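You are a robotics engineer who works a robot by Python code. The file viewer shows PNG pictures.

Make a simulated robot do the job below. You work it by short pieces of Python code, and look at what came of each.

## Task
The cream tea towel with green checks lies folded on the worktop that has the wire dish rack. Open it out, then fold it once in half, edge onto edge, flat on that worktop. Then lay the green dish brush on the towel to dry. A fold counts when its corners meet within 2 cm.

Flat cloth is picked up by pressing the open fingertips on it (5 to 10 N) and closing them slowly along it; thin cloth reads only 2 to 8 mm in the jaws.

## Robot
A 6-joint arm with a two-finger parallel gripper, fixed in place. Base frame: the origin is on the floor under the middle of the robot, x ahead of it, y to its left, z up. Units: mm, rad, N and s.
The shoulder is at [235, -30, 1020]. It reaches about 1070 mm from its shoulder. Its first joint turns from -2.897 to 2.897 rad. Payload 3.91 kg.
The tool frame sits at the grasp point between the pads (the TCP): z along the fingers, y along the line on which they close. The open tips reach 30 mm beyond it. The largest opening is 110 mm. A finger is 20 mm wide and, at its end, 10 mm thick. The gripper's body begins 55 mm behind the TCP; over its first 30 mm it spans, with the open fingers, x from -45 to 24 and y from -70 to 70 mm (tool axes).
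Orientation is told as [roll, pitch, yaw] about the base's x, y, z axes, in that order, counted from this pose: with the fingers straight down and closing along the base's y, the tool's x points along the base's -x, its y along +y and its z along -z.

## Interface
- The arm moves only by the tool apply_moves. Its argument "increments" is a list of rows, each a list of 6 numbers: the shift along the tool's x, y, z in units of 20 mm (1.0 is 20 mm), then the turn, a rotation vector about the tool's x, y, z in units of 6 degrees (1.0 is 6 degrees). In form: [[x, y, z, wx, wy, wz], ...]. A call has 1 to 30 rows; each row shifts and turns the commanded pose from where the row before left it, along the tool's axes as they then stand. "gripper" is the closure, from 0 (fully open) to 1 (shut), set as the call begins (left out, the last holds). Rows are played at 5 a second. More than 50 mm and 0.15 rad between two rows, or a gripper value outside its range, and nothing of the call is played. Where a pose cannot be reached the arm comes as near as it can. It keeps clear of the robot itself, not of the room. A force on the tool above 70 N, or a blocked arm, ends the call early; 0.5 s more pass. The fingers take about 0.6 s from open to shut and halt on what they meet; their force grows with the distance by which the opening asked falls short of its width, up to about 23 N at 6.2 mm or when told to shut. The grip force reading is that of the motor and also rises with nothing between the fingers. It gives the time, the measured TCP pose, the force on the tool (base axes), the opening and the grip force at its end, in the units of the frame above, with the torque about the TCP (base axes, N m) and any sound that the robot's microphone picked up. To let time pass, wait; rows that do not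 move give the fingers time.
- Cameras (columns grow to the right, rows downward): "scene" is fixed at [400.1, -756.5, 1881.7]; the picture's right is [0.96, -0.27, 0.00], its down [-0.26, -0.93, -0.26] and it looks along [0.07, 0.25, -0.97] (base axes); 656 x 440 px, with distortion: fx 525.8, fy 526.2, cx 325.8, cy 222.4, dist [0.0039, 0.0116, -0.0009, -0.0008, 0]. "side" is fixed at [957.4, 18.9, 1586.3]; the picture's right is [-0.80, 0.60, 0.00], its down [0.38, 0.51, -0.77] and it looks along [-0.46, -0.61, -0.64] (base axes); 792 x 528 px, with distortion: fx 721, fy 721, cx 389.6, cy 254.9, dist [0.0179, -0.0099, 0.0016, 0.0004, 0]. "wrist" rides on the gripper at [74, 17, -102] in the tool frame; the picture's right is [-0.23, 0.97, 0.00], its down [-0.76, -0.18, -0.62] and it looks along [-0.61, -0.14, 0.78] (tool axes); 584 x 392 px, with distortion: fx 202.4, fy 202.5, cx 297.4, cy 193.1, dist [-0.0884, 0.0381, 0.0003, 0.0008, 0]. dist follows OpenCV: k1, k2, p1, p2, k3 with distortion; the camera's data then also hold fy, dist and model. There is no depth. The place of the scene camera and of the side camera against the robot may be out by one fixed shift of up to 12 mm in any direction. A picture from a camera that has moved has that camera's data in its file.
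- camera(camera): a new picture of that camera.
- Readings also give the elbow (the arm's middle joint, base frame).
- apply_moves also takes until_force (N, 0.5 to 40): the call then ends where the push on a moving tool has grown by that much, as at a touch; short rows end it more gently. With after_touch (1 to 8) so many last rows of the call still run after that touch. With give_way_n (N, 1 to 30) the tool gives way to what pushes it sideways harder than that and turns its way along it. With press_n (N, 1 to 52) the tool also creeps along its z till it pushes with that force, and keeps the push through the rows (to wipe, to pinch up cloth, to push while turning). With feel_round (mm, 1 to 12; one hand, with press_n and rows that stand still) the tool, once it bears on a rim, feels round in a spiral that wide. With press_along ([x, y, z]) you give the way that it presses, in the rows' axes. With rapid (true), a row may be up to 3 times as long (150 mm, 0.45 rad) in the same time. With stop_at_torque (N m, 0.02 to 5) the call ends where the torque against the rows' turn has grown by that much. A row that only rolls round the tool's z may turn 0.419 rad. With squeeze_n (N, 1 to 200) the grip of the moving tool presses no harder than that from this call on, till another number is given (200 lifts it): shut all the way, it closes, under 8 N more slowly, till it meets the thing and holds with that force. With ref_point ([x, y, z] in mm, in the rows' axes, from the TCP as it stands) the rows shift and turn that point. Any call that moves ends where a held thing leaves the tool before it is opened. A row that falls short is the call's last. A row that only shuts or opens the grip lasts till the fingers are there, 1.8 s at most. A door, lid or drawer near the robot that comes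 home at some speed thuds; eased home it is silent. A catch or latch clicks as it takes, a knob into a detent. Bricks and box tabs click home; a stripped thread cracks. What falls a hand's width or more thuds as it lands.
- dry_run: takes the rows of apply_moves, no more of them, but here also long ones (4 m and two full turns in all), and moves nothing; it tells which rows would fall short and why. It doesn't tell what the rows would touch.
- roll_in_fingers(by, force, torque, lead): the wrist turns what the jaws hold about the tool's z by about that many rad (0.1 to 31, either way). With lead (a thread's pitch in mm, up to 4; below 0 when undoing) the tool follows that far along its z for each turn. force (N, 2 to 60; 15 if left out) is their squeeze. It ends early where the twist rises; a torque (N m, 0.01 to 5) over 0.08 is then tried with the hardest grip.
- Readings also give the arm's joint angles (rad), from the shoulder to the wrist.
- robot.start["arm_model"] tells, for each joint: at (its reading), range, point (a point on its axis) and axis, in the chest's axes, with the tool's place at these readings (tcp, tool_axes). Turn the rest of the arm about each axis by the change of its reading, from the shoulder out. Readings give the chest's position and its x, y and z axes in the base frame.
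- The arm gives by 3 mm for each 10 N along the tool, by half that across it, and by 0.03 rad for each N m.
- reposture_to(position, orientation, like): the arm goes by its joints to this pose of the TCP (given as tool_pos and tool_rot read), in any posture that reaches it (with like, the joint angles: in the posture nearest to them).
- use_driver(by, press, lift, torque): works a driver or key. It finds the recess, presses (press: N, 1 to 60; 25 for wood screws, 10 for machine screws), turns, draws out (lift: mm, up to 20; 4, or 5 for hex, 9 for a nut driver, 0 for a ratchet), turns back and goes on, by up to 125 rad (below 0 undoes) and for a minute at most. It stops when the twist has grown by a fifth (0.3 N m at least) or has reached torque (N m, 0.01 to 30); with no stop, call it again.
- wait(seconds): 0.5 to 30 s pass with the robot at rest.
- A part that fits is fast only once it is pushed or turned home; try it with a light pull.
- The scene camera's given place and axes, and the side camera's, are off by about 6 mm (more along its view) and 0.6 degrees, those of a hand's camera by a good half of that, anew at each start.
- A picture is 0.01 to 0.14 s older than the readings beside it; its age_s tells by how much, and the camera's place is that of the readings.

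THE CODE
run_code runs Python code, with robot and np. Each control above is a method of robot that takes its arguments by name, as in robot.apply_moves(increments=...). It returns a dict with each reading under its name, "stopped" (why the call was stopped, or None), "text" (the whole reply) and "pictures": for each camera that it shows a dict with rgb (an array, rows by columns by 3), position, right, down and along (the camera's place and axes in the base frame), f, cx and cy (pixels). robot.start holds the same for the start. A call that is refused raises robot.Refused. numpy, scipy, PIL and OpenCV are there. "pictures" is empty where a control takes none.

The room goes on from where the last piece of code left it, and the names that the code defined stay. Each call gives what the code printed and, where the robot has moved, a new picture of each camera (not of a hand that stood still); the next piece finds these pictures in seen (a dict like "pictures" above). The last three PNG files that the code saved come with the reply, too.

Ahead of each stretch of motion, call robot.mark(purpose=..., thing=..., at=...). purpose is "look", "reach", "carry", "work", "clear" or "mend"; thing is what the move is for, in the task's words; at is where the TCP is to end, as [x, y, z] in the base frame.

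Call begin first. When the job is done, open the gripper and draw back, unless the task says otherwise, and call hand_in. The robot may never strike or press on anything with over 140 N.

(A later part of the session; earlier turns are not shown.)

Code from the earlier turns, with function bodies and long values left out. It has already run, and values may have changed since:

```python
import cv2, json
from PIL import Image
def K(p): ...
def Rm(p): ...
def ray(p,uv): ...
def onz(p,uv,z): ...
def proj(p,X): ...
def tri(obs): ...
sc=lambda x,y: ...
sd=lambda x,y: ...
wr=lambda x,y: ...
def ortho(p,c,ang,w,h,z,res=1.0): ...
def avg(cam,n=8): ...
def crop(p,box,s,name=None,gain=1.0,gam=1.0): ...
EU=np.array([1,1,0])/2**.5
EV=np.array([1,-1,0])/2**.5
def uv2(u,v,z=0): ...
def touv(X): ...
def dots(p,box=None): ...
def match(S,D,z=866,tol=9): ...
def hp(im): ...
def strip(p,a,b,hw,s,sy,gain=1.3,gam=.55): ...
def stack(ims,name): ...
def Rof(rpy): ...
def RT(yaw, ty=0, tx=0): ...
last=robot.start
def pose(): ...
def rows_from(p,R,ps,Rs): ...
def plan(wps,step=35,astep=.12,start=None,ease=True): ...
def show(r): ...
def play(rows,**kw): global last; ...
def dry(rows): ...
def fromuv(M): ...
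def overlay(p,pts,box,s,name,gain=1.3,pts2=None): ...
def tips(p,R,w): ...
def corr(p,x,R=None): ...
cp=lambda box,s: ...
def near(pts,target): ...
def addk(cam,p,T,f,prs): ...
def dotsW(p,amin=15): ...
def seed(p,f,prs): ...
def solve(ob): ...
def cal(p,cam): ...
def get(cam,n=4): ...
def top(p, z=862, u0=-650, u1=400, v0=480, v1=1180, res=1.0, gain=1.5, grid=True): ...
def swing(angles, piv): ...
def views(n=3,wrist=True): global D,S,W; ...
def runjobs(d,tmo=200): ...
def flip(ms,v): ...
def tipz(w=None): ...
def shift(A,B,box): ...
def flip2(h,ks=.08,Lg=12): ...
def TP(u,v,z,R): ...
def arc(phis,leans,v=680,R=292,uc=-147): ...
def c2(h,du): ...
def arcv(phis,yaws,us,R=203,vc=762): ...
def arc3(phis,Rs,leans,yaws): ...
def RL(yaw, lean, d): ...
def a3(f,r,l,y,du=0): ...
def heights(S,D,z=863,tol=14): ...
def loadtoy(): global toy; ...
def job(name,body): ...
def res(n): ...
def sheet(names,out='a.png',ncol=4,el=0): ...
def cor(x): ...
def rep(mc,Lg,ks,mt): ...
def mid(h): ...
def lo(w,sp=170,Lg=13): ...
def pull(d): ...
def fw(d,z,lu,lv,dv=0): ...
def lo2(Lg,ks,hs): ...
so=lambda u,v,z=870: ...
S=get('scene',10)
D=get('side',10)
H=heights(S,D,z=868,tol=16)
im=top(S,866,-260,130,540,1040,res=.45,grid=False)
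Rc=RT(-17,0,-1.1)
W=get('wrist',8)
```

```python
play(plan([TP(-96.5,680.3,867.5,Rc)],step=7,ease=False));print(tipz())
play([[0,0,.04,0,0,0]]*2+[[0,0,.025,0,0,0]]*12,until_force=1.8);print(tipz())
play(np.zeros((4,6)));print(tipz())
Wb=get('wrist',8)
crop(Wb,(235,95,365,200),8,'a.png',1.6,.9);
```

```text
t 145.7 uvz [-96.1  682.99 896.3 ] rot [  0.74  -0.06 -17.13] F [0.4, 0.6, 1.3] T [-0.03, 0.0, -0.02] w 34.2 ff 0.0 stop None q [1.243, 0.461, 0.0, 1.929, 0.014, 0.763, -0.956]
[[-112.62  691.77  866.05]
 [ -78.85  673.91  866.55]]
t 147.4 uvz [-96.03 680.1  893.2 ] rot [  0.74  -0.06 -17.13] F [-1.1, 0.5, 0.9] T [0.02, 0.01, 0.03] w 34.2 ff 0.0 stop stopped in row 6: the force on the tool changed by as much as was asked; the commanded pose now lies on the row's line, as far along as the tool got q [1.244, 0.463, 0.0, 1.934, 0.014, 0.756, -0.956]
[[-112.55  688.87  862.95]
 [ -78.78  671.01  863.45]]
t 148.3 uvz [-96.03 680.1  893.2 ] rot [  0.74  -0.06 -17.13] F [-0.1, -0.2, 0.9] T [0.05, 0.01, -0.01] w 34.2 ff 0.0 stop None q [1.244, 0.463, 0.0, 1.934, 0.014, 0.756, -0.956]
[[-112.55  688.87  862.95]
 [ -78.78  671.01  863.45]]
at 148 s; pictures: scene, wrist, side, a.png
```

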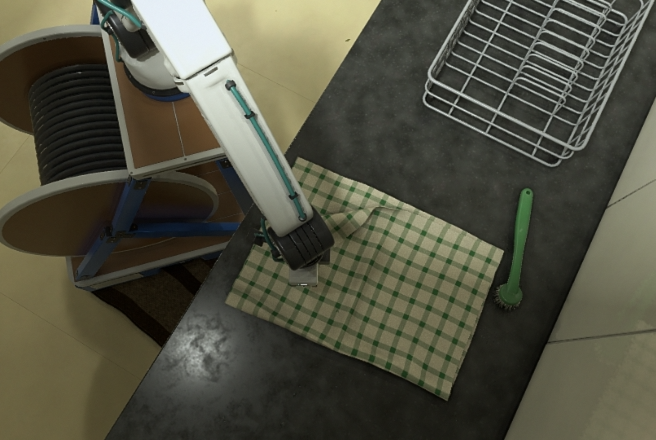

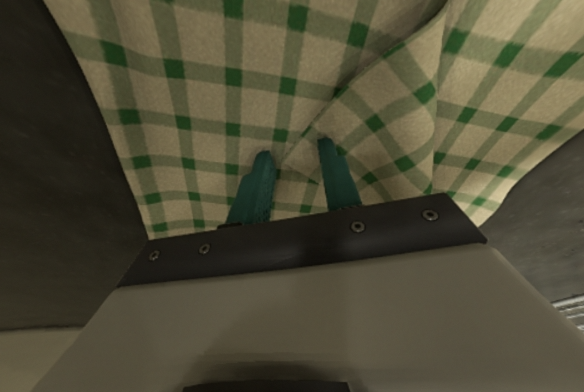

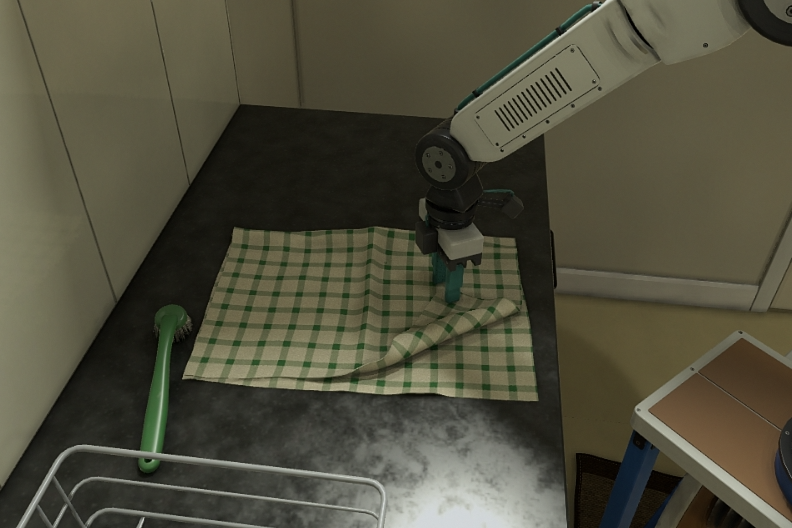

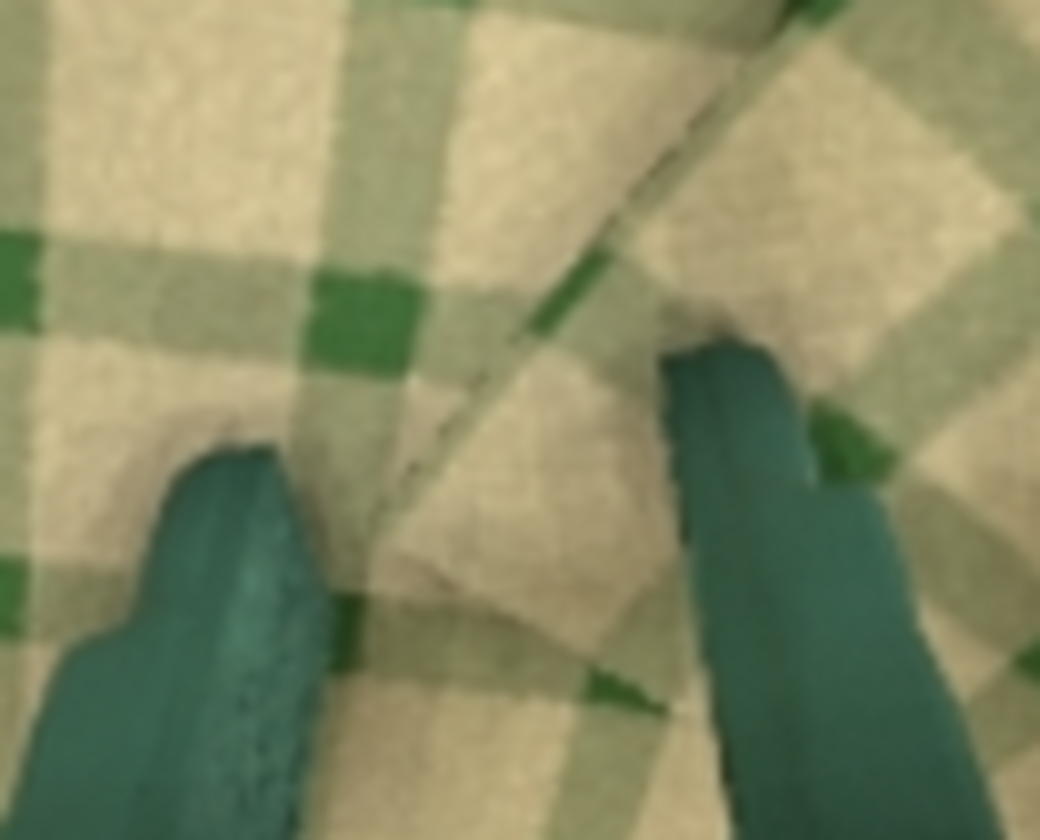

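```python
play([[0,0,.04,-.7/6,0,0]]+[[0]*6]*3);print(tipz())
Wb=get('wrist',4)
play([[0,.1,0,0,0,0]]*3+[[0]*6]*2,gripper=1-20/110,squeeze_n=6);print(tipz())
W=get('wrist',6)
Image.fromarray(np.hstack([crop(Wb,(235,95,365,200),5.5,None,1.6,.9),crop(W,(235,95,365,200),5.5,None,1.6,.9)])).save('a.png')
```

```text
t 149.2 uvz [-96.66 680.02 893.  ] rot [  1.72  -0.11 -17.13] F [0.8, 0.0, 2.8] T [0.01, -0.02, 0.0] w 34.2 ff 0.1 stop None q [1.25, 0.468, 0.0, 1.925, 0.026, 0.771, -0.969]
[[-112.71  688.58  862.44]
 [ -78.96  670.73  863.59]]
t 150.4 uvz [-91.43 677.62 893.6 ] rot [  1.49  -0.06 -17.13] F [0.2, 0.7, 3.4] T [0.01, -0.03, -0.01] w 20.5 ff 1.4 stop None q [1.241, 0.457, 0.0, 1.944, 0.024, 0.759, -0.962]
[[-101.55  683.01  863.29]
 [ -79.9   671.56  863.93]]
at 151 s; pictures: scene, wrist, side, a.png
```

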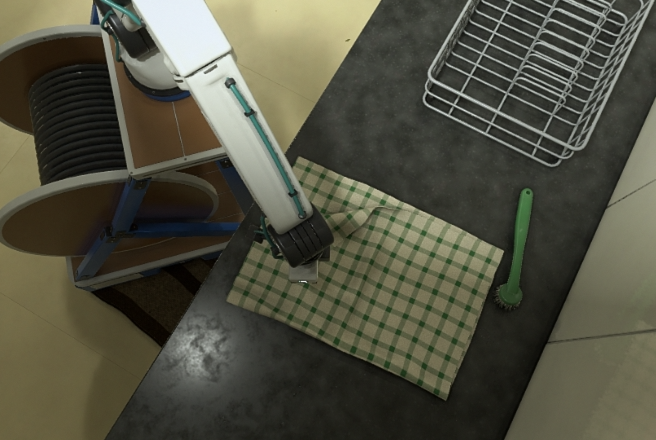

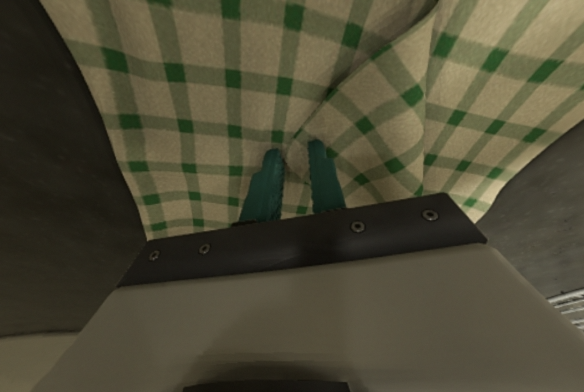

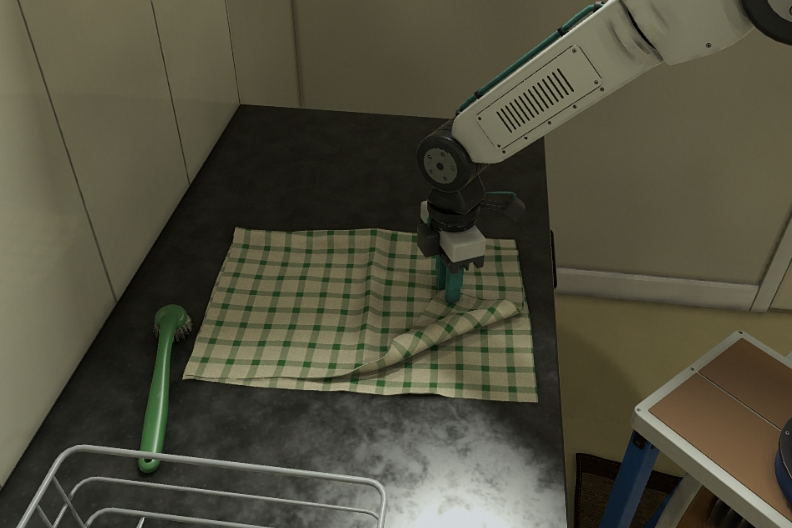

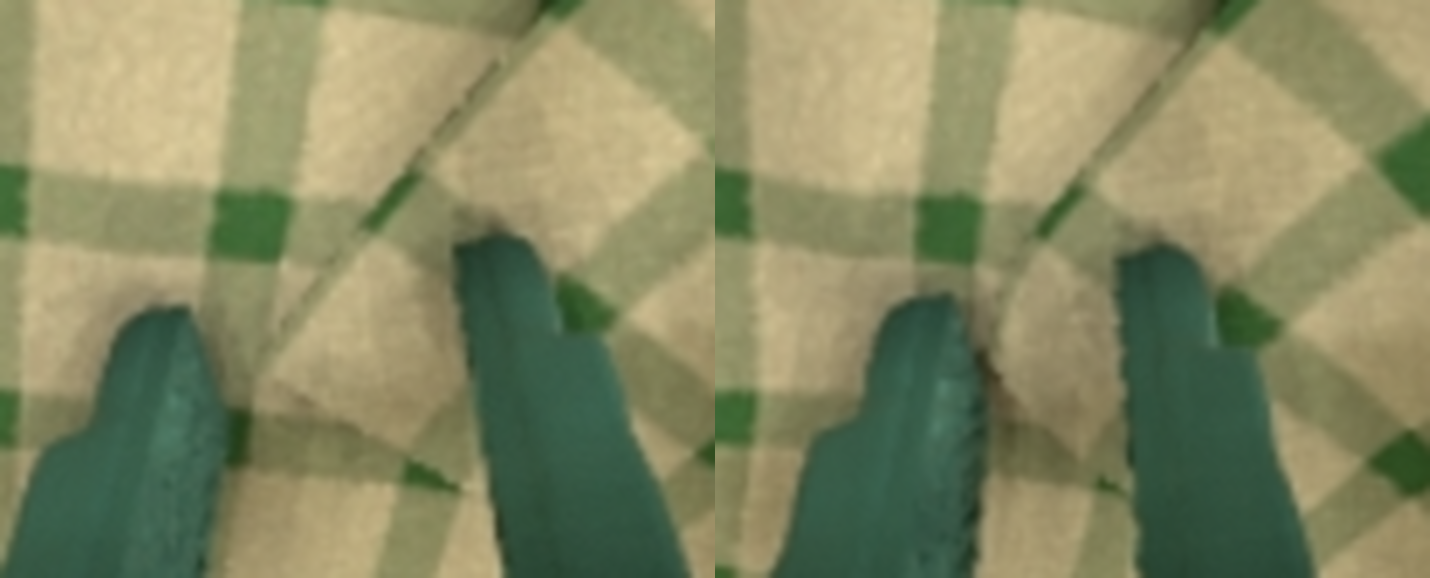

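```python
play([[0]*6,[0,.08,-.02,0,0,0],[0,.08,-.02,0,0,0],[0,.06,-.02,0,0,0],[0]*6],gripper=1-9/110,squeeze_n=6);print(tipz())
Wm=get('wrist',4)
play(np.zeros((3,6)),gripper=1,squeeze_n=20);print(tipz())
W=get('wrist',6)
Image.fromarray(np.hstack([crop(Wm,(235,95,365,200),5.5,None,1.6,.9),crop(W,(235,95,365,200),5.5,None,1.6,.9)])).save('a.png')
```

```text
t 156.8 uvz [-86.9  675.64 892.4 ] rot [  1.78  -0.06 -17.07] F [-0.1, 0.7, 0.9] T [-0.02, 0.02, 0.0] w 8.6 ff 0.0 stop None q [1.237, 0.452, 0.0, 1.951, 0.028, 0.763, -0.96]
[[-91.63 678.18 862.22]
 [-80.5  672.28 862.61]]
t 158.4 uvz [-86.9  675.78 892.5 ] rot [  1.78   0.06 -17.02] F [1.2, 0.5, 0.9] T [0.01, -0.03, 0.01] w 1.6 ff 23.2 stop None q [1.237, 0.452, 0.0, 1.95, 0.028, 0.764, -0.96]
[[-88.57 676.63 862.43]
 [-83.62 674.01 862.6 ]]
at 158 s; pictures: scene, wrist, side, a.png
```

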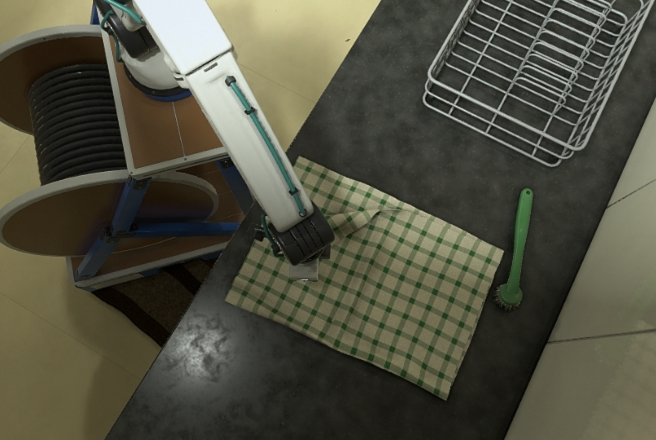

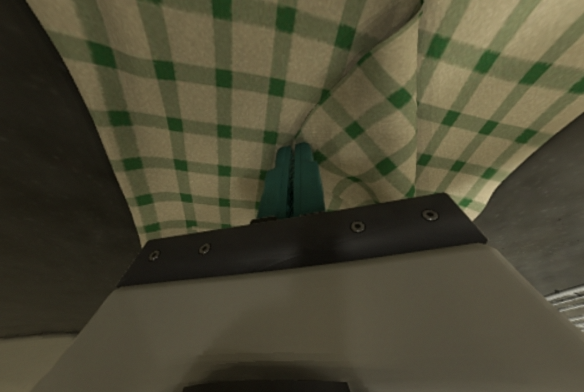

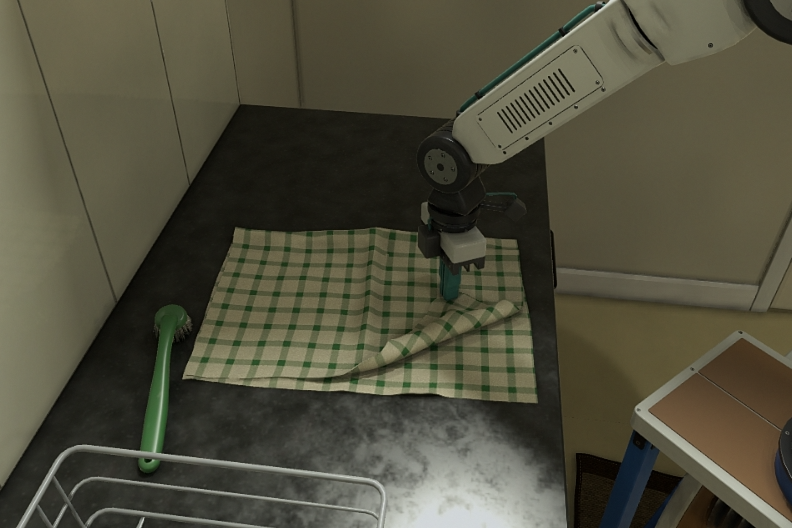

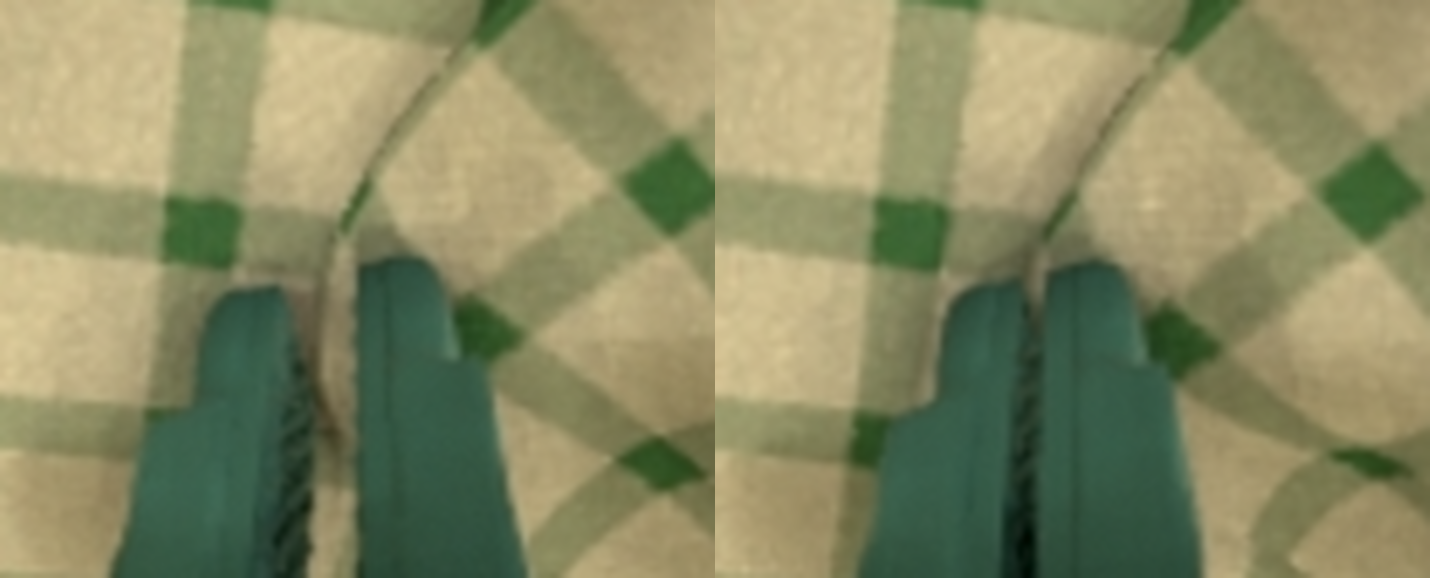

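```python
views(4)
print(pose())
print(last['text'])
import inspect
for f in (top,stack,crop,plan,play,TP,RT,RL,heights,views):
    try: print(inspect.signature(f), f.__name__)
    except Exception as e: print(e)
stack([top(S,863,-300,300,480,1100,1.0),top(D,863,-300,300,480,1100,1.0)],'a.png')
from PIL import Image
Image.fromarray(np.clip(W['rgb'],0,255).astype('uint8')).resize((1168,784)).save('b.png')
Image.fromarray(np.clip(D['rgb'],0,255).astype('uint8')).resize((1188,792)).save('c.png')
```

```text
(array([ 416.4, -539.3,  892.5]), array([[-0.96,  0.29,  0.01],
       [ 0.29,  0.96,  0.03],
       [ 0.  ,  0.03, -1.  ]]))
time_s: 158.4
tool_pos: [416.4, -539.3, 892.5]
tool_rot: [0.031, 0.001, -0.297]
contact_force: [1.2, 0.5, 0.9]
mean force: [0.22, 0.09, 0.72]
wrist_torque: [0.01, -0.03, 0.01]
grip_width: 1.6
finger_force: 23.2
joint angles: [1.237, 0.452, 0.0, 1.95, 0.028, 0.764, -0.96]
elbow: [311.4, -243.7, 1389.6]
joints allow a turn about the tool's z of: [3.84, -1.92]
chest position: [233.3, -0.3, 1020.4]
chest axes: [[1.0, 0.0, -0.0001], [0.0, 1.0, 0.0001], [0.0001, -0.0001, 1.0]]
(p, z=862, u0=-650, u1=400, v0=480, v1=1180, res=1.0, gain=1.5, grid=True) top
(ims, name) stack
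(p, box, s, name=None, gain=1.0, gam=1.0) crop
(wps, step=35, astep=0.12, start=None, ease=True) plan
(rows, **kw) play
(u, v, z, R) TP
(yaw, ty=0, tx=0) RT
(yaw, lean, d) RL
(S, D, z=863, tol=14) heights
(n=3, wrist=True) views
at 158 s; pictures: a.png, b.png, c.png
```

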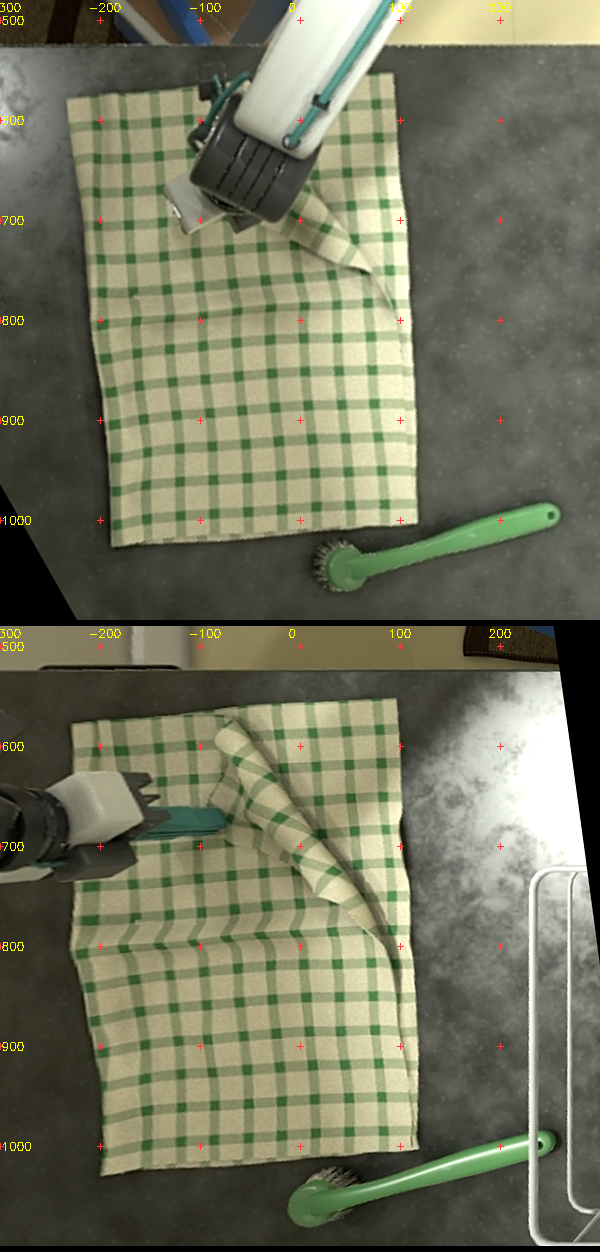

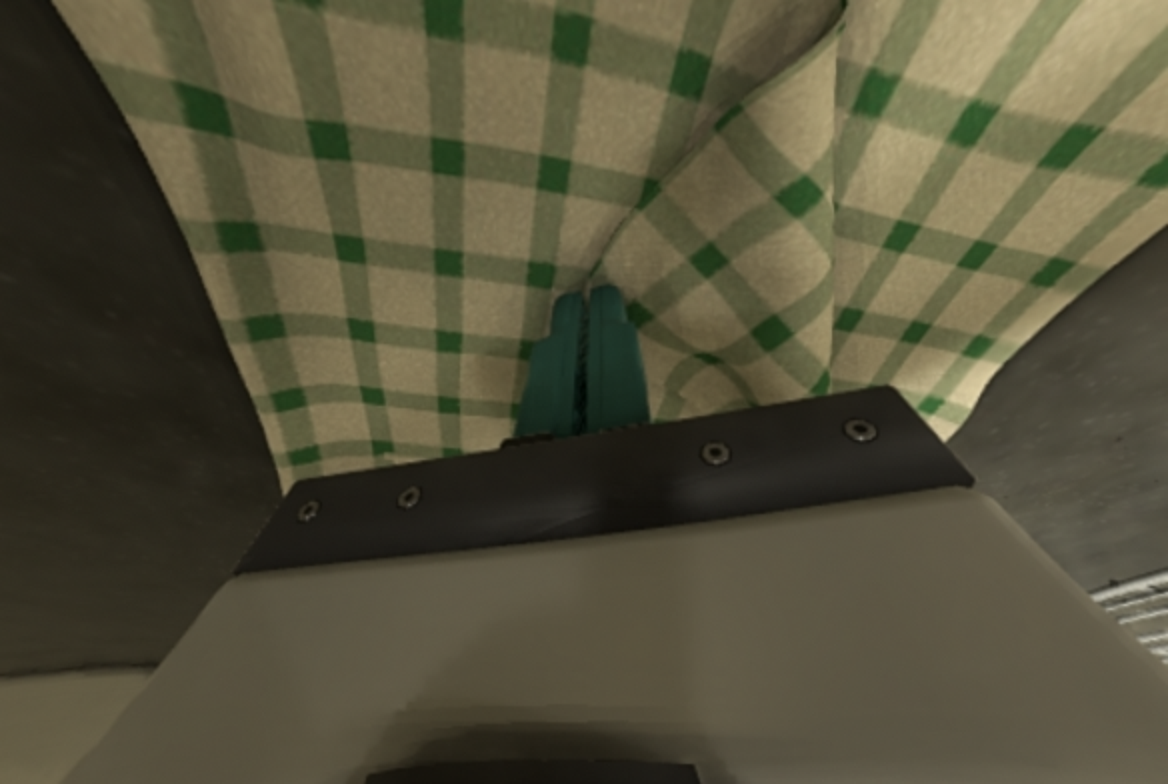

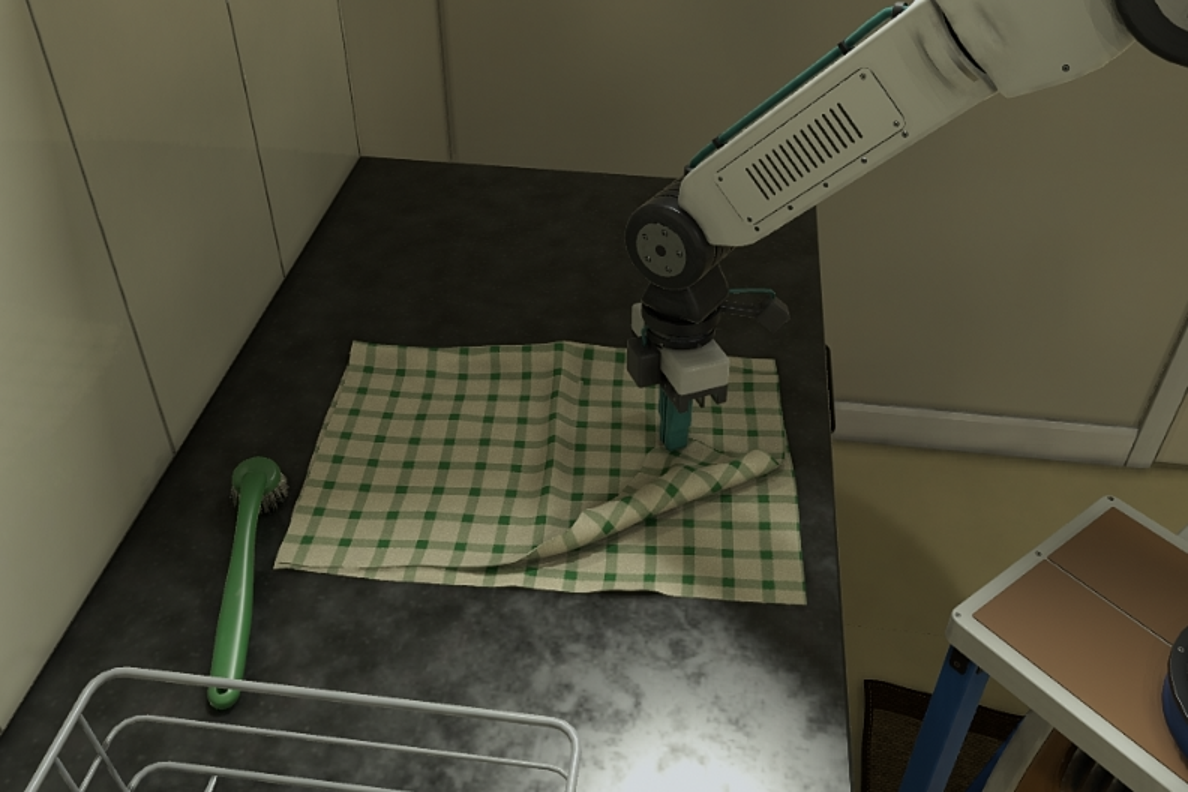

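```python
print(RT(-17,0,1.8)); print(RT(-17,0,25))
R=RT(-17,0,25); print('z axis in uv',R[:,2]@EU,R[:,2]@EV,R[2,2])
print(TP(0,600,870,R))
stack([top(S,861,40,140,520,620,0.2),top(D,861,40,140,520,620,0.2)],'a.png')
A=np.array([-86.9,675.8]); B=np.array([76,567.])
wps=[]
for th in np.linspace(0,np.pi,13)[1:]:
    s=(1-np.cos(th))/2
    p=A+(B-A)*s
    z=862.5+(872-862.5)*s+88*np.sin(th)
    wps.append(TP(p[0],p[1],z,RT(-17+6*s,0,1.8+(28-1.8)*min(1,th/np.pi*1.15))))
rows=plan(wps,step=18,astep=.08)
print(len(rows)); dry(rows)
```

```text
[[-0.96  0.29 -0.01]
 [ 0.29  0.96 -0.03]
 [ 0.   -0.03 -1.  ]]
[[-0.96  0.26 -0.12]
 [ 0.29  0.87 -0.4 ]
 [ 0.   -0.42 -0.91]]
z axis in uv -0.3731497769021745 0.1984072558012628 -0.90630778703665
(array([ 427.97, -412.14,  897.19]), array([[-0.96,  0.26, -0.12],
       [ 0.29,  0.87, -0.4 ],
       [ 0.  , -0.42, -0.91]]))
19
every row is in reach
at 158 s; pictures: scene, wrist, side, a.png
```

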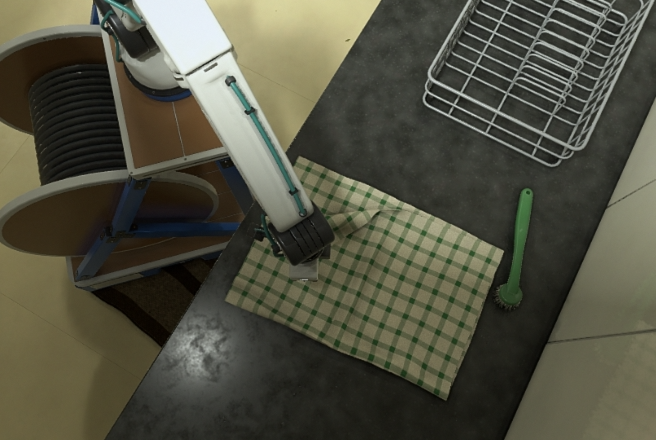

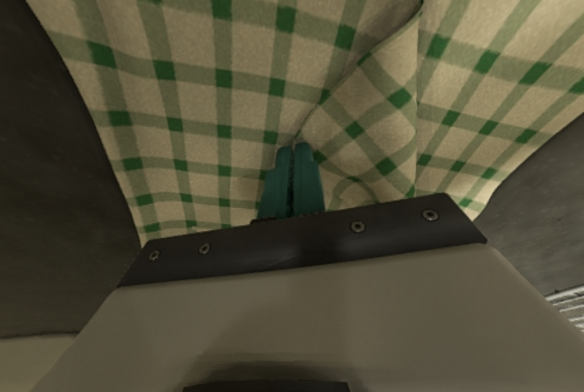

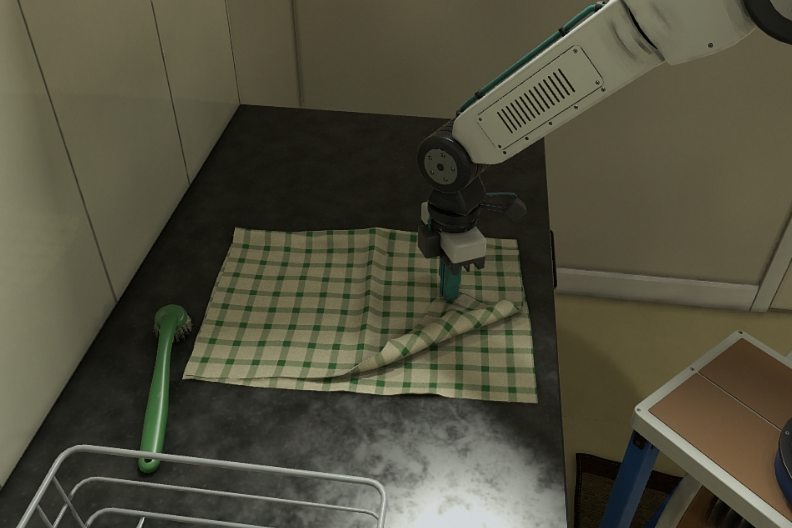

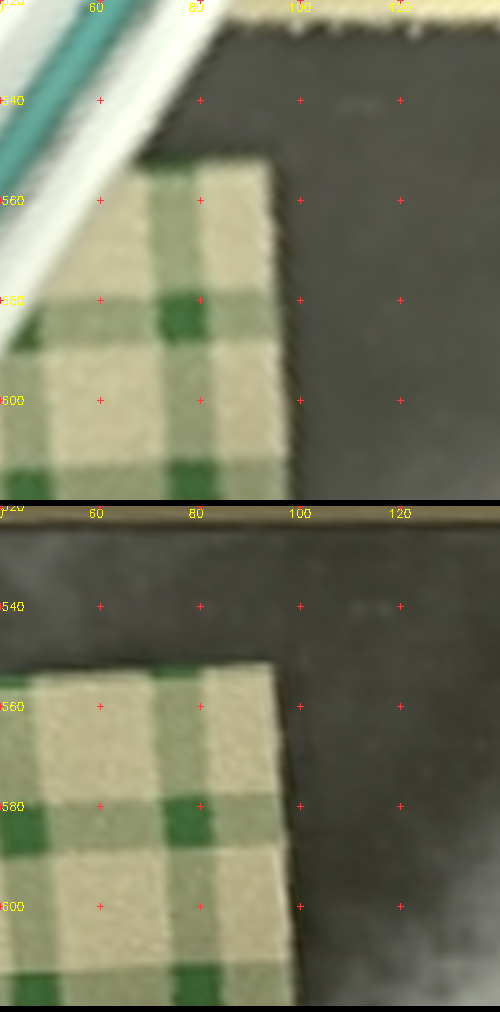

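```python
A=np.array([-86.9,675.8]); B=np.array([75,567.])
wps=[]
for th in np.linspace(0,np.pi,13)[1:]:
    s=(1-np.cos(th))/2
    p=A+(B-A)*s
    z=862.5+(874-862.5)*s+86*np.sin(th)
    wps.append(TP(p[0],p[1],z,RT(-17+6*s,0,-1.8+(28+1.8)*min(1,th/np.pi*1.15))))
rows=plan(wps,step=18,astep=.08)
robot.mark(purpose='work',thing='tea towel (front corner of the fold)',at=[float(x) for x in wps[-1][0]])
play(rows)
views(4)
stack([top(S,863,-300,300,480,1100,1.0),top(D,863,-300,300,480,1100,1.0)],'a.png')
Image.fromarray(np.clip(W['rgb'],0,255).astype('uint8')).resize((1168,784)).save('b.png')
Image.fromarray(np.clip(D['rgb'],0,255).astype('uint8')).resize((1188,792)).save('c.png')
```

```text
t 162.7 uvz [ 86.2  559.96 903.2 ] rot [-27.9   -0.4  -11.23] F [0.0, -0.2, -0.1] T [0.05, 0.0, -0.05] w 1.6 ff 22.6 stop None q [0.721, 0.093, 0.0, 2.562, -1.105, 0.466, 0.478]
at 163 s; pictures: scene, wrist, side, a.png, b.png, c.png
```

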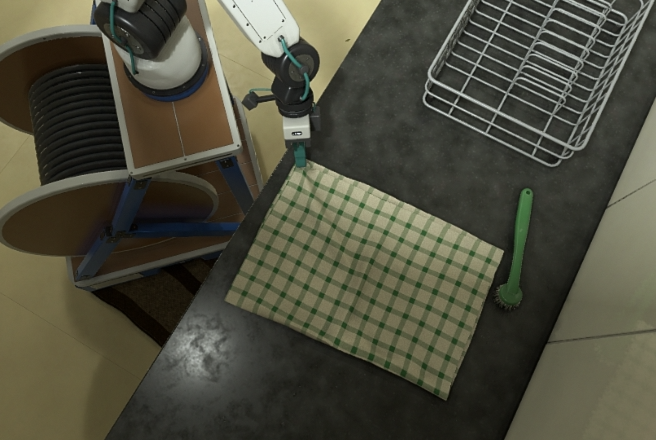

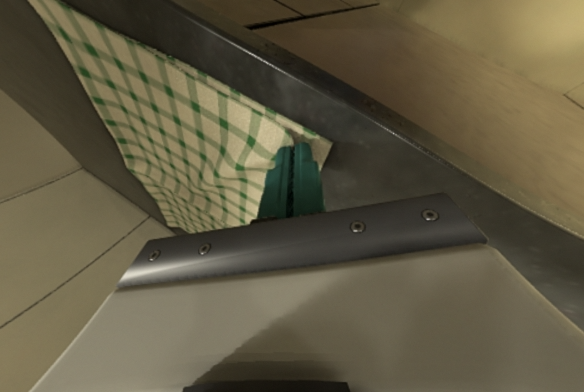

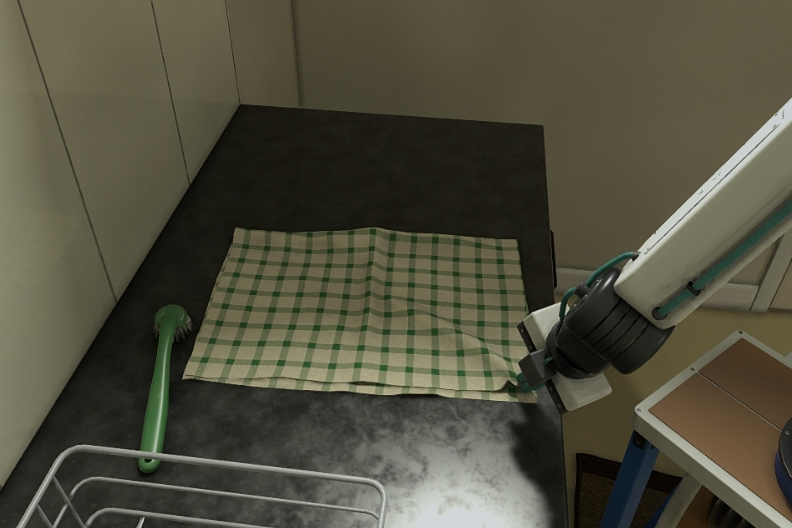

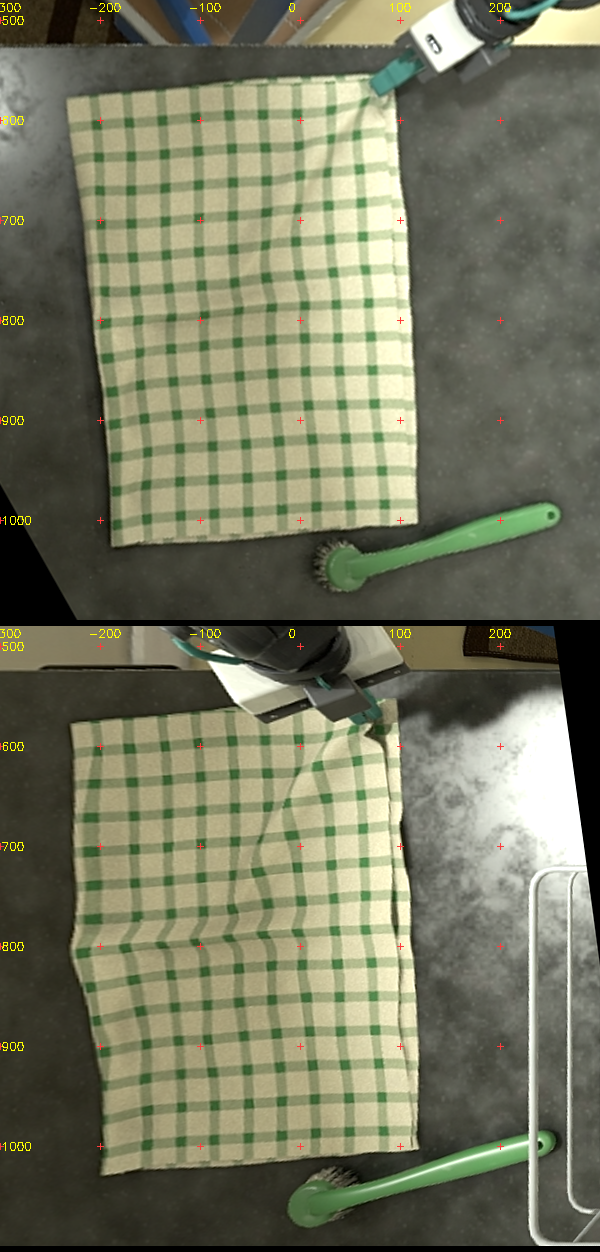

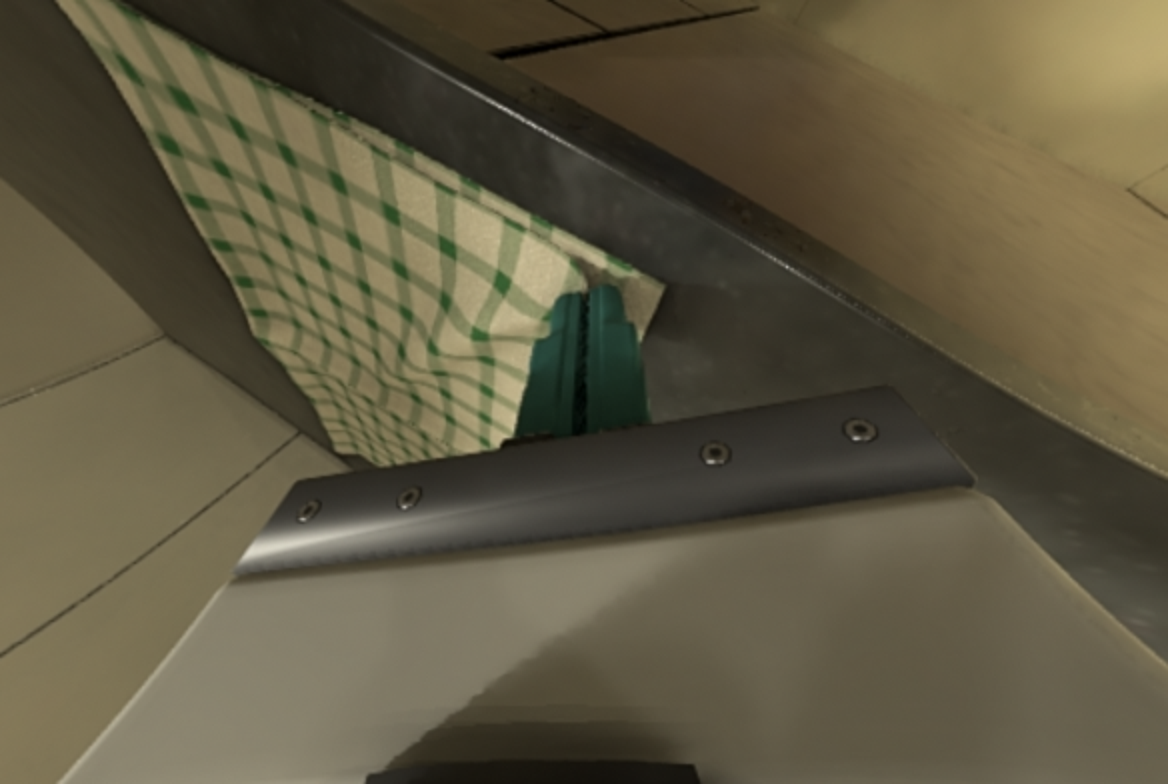

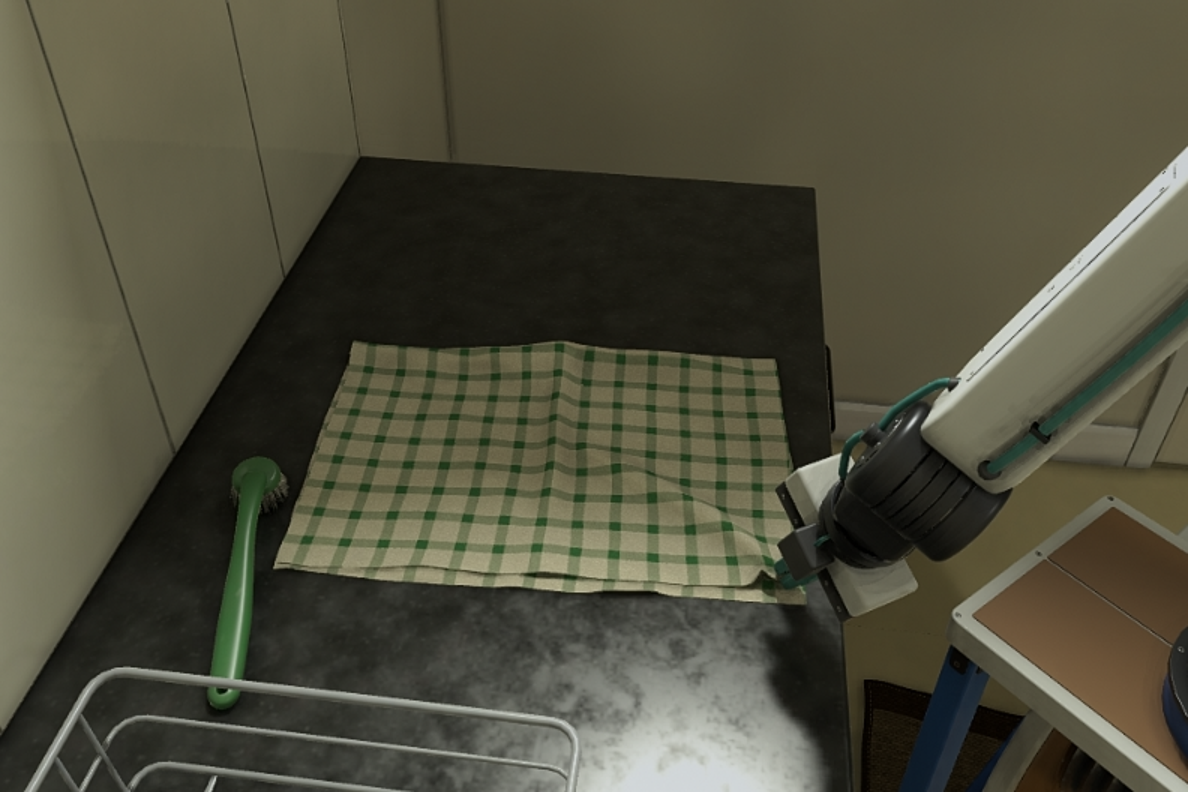

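```python
stack([top(S,863,-60,140,520,720,0.25),top(D,863,-60,140,520,720,0.25)],'a.png')
stack([top(W,863,-60,140,520,720,0.25)],'b.png')
stack([top(S,863,20,160,700,1030,0.35),top(D,863,20,160,700,1030,0.35)],'c.png')
print(tipz())
```

```text
[[ 72.57 569.28 878.  ]
 [ 76.69 566.55 875.38]]
at 163 s; pictures: a.png, b.png, c.png
```

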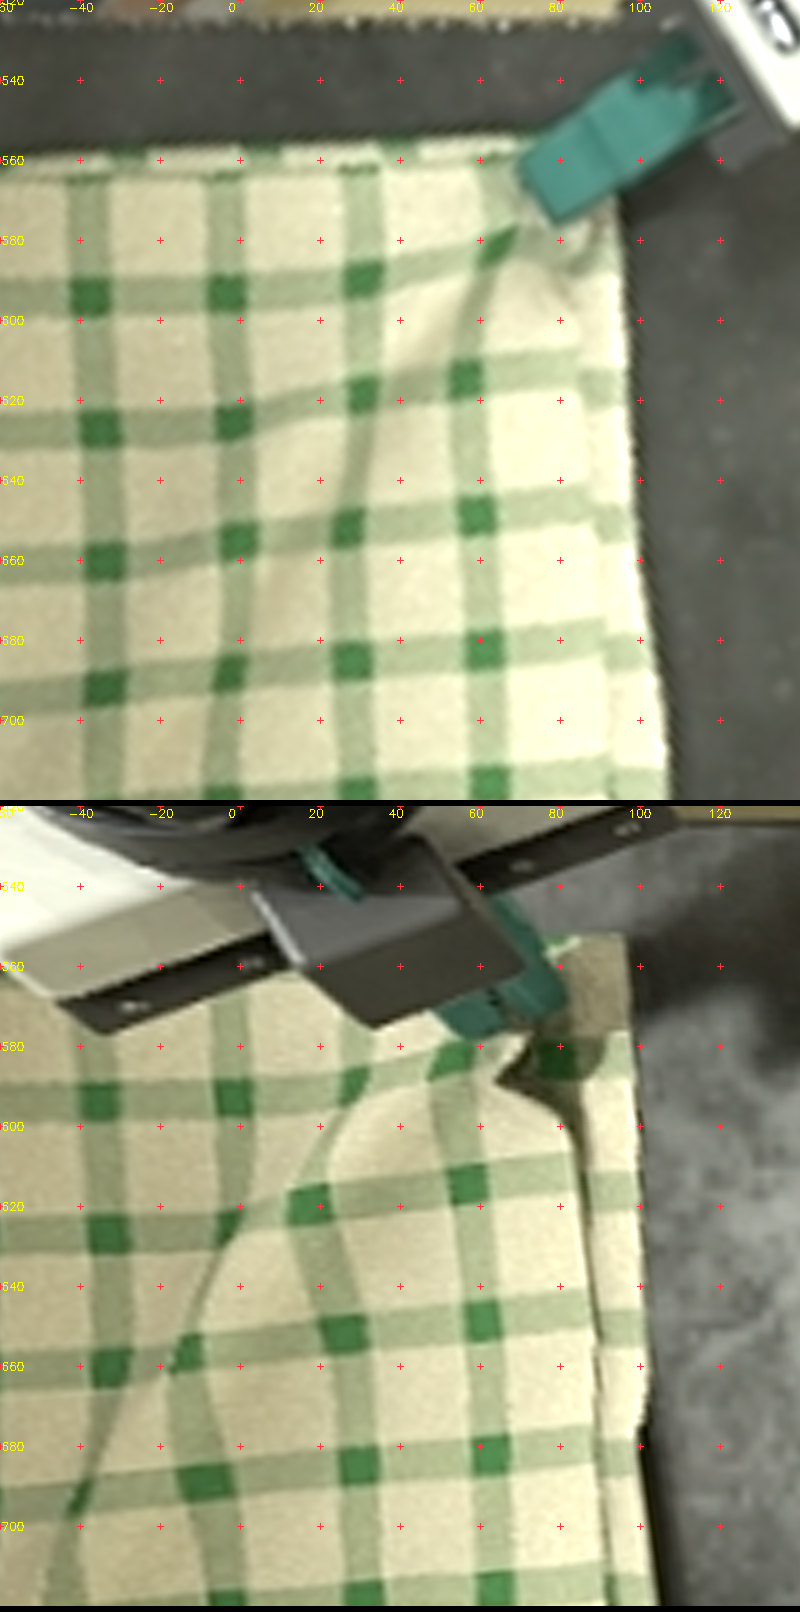

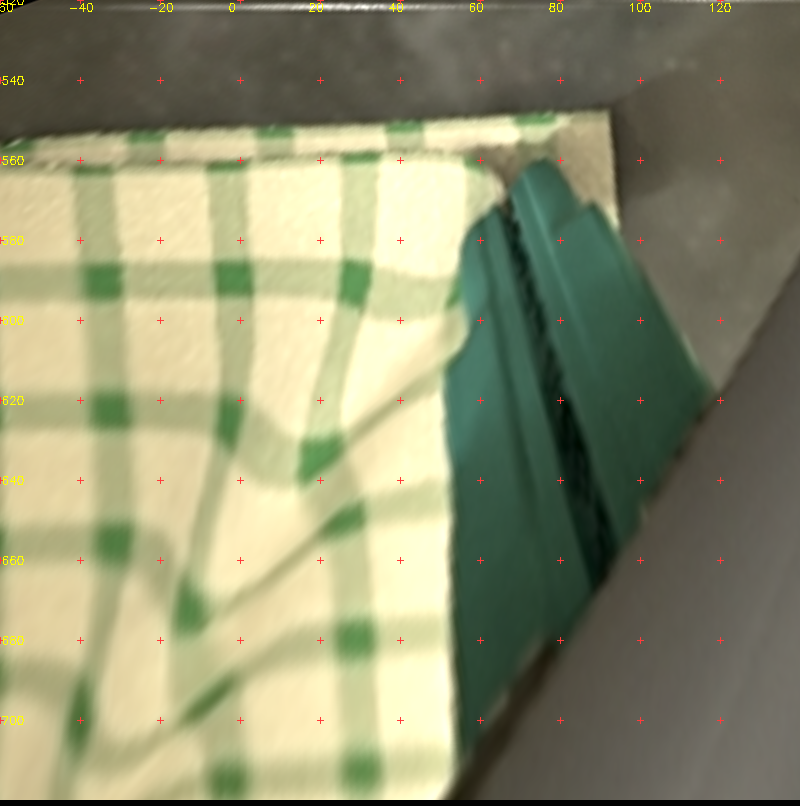

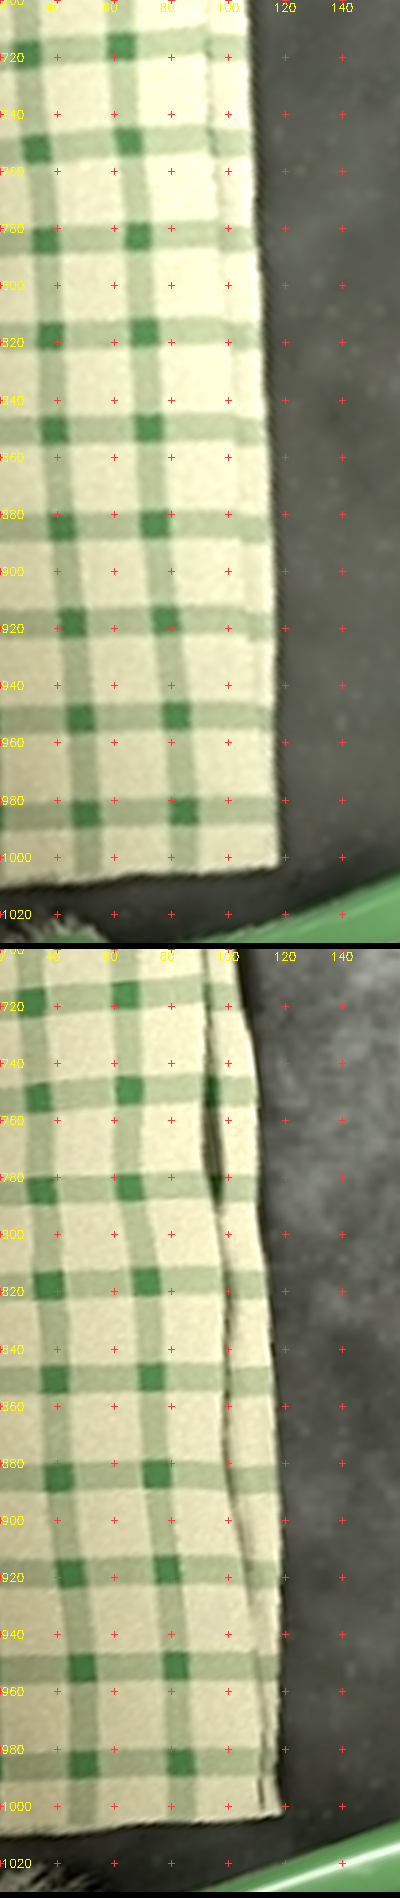

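```python
R0=RT(-11,0,28)
w=[TP(78.5,570.5,871.5,R0)]
play(plan(w,step=4))
d=np.array([0.83,-0.56])
w2=[TP(78.5+d[0]*10,570.5+d[1]*10,873,R0),TP(78.5+d[0]*24,570.5+d[1]*24,878,R0),TP(78.5+d[0]*38,570.5+d[1]*38,900,RT(-11,0,24)),TP(78.5+d[0]*44,570.5+d[1]*44+10,940,RT(-14,0,16))]
robot.mark(purpose='clear',thing='tea towel',at=[float(x) for x in w2[-1][0]])
rows=[[0]*6]*3+[list(r) for r in plan(w2,step=12)]
play(rows,gripper=1-15/110)
views(4)
stack([top(S,863,-300,300,480,1100,1.0),top(D,863,-300,300,480,1100,1.0)],'a.png')
stack([top(S,863,-60,140,520,720,0.25),top(W,863,-60,140,520,720,0.25)],'b.png')
Image.fromarray(np.clip(D['rgb'],0,255).astype('uint8')).resize((1188,792)).save('c.png')
```

```text
t 164.4 uvz [ 92.42 559.11 897.5 ] rot [-0.29  0.    0.34] F [0.0, 0.1, -0.4] T [-0.01, 0.01, 0.0] w 1.6 ff 22.7 stop None q [0.923, 0.148, 0.0, 2.414, -0.007, 0.576, -0.925]
t 168.1 uvz [106.56 566.18 973.9 ] rot [-16.84   6.82 -12.15] F [0.0, -0.4, -0.6] T [0.0, -0.04, 0.02] w 14.7 ff 0.0 stop None q [0.721, -0.005, 0.0, 2.384, -0.459, 0.773, -0.194]
at 168 s; pictures: scene, wrist, side, a.png, b.png, c.png
```

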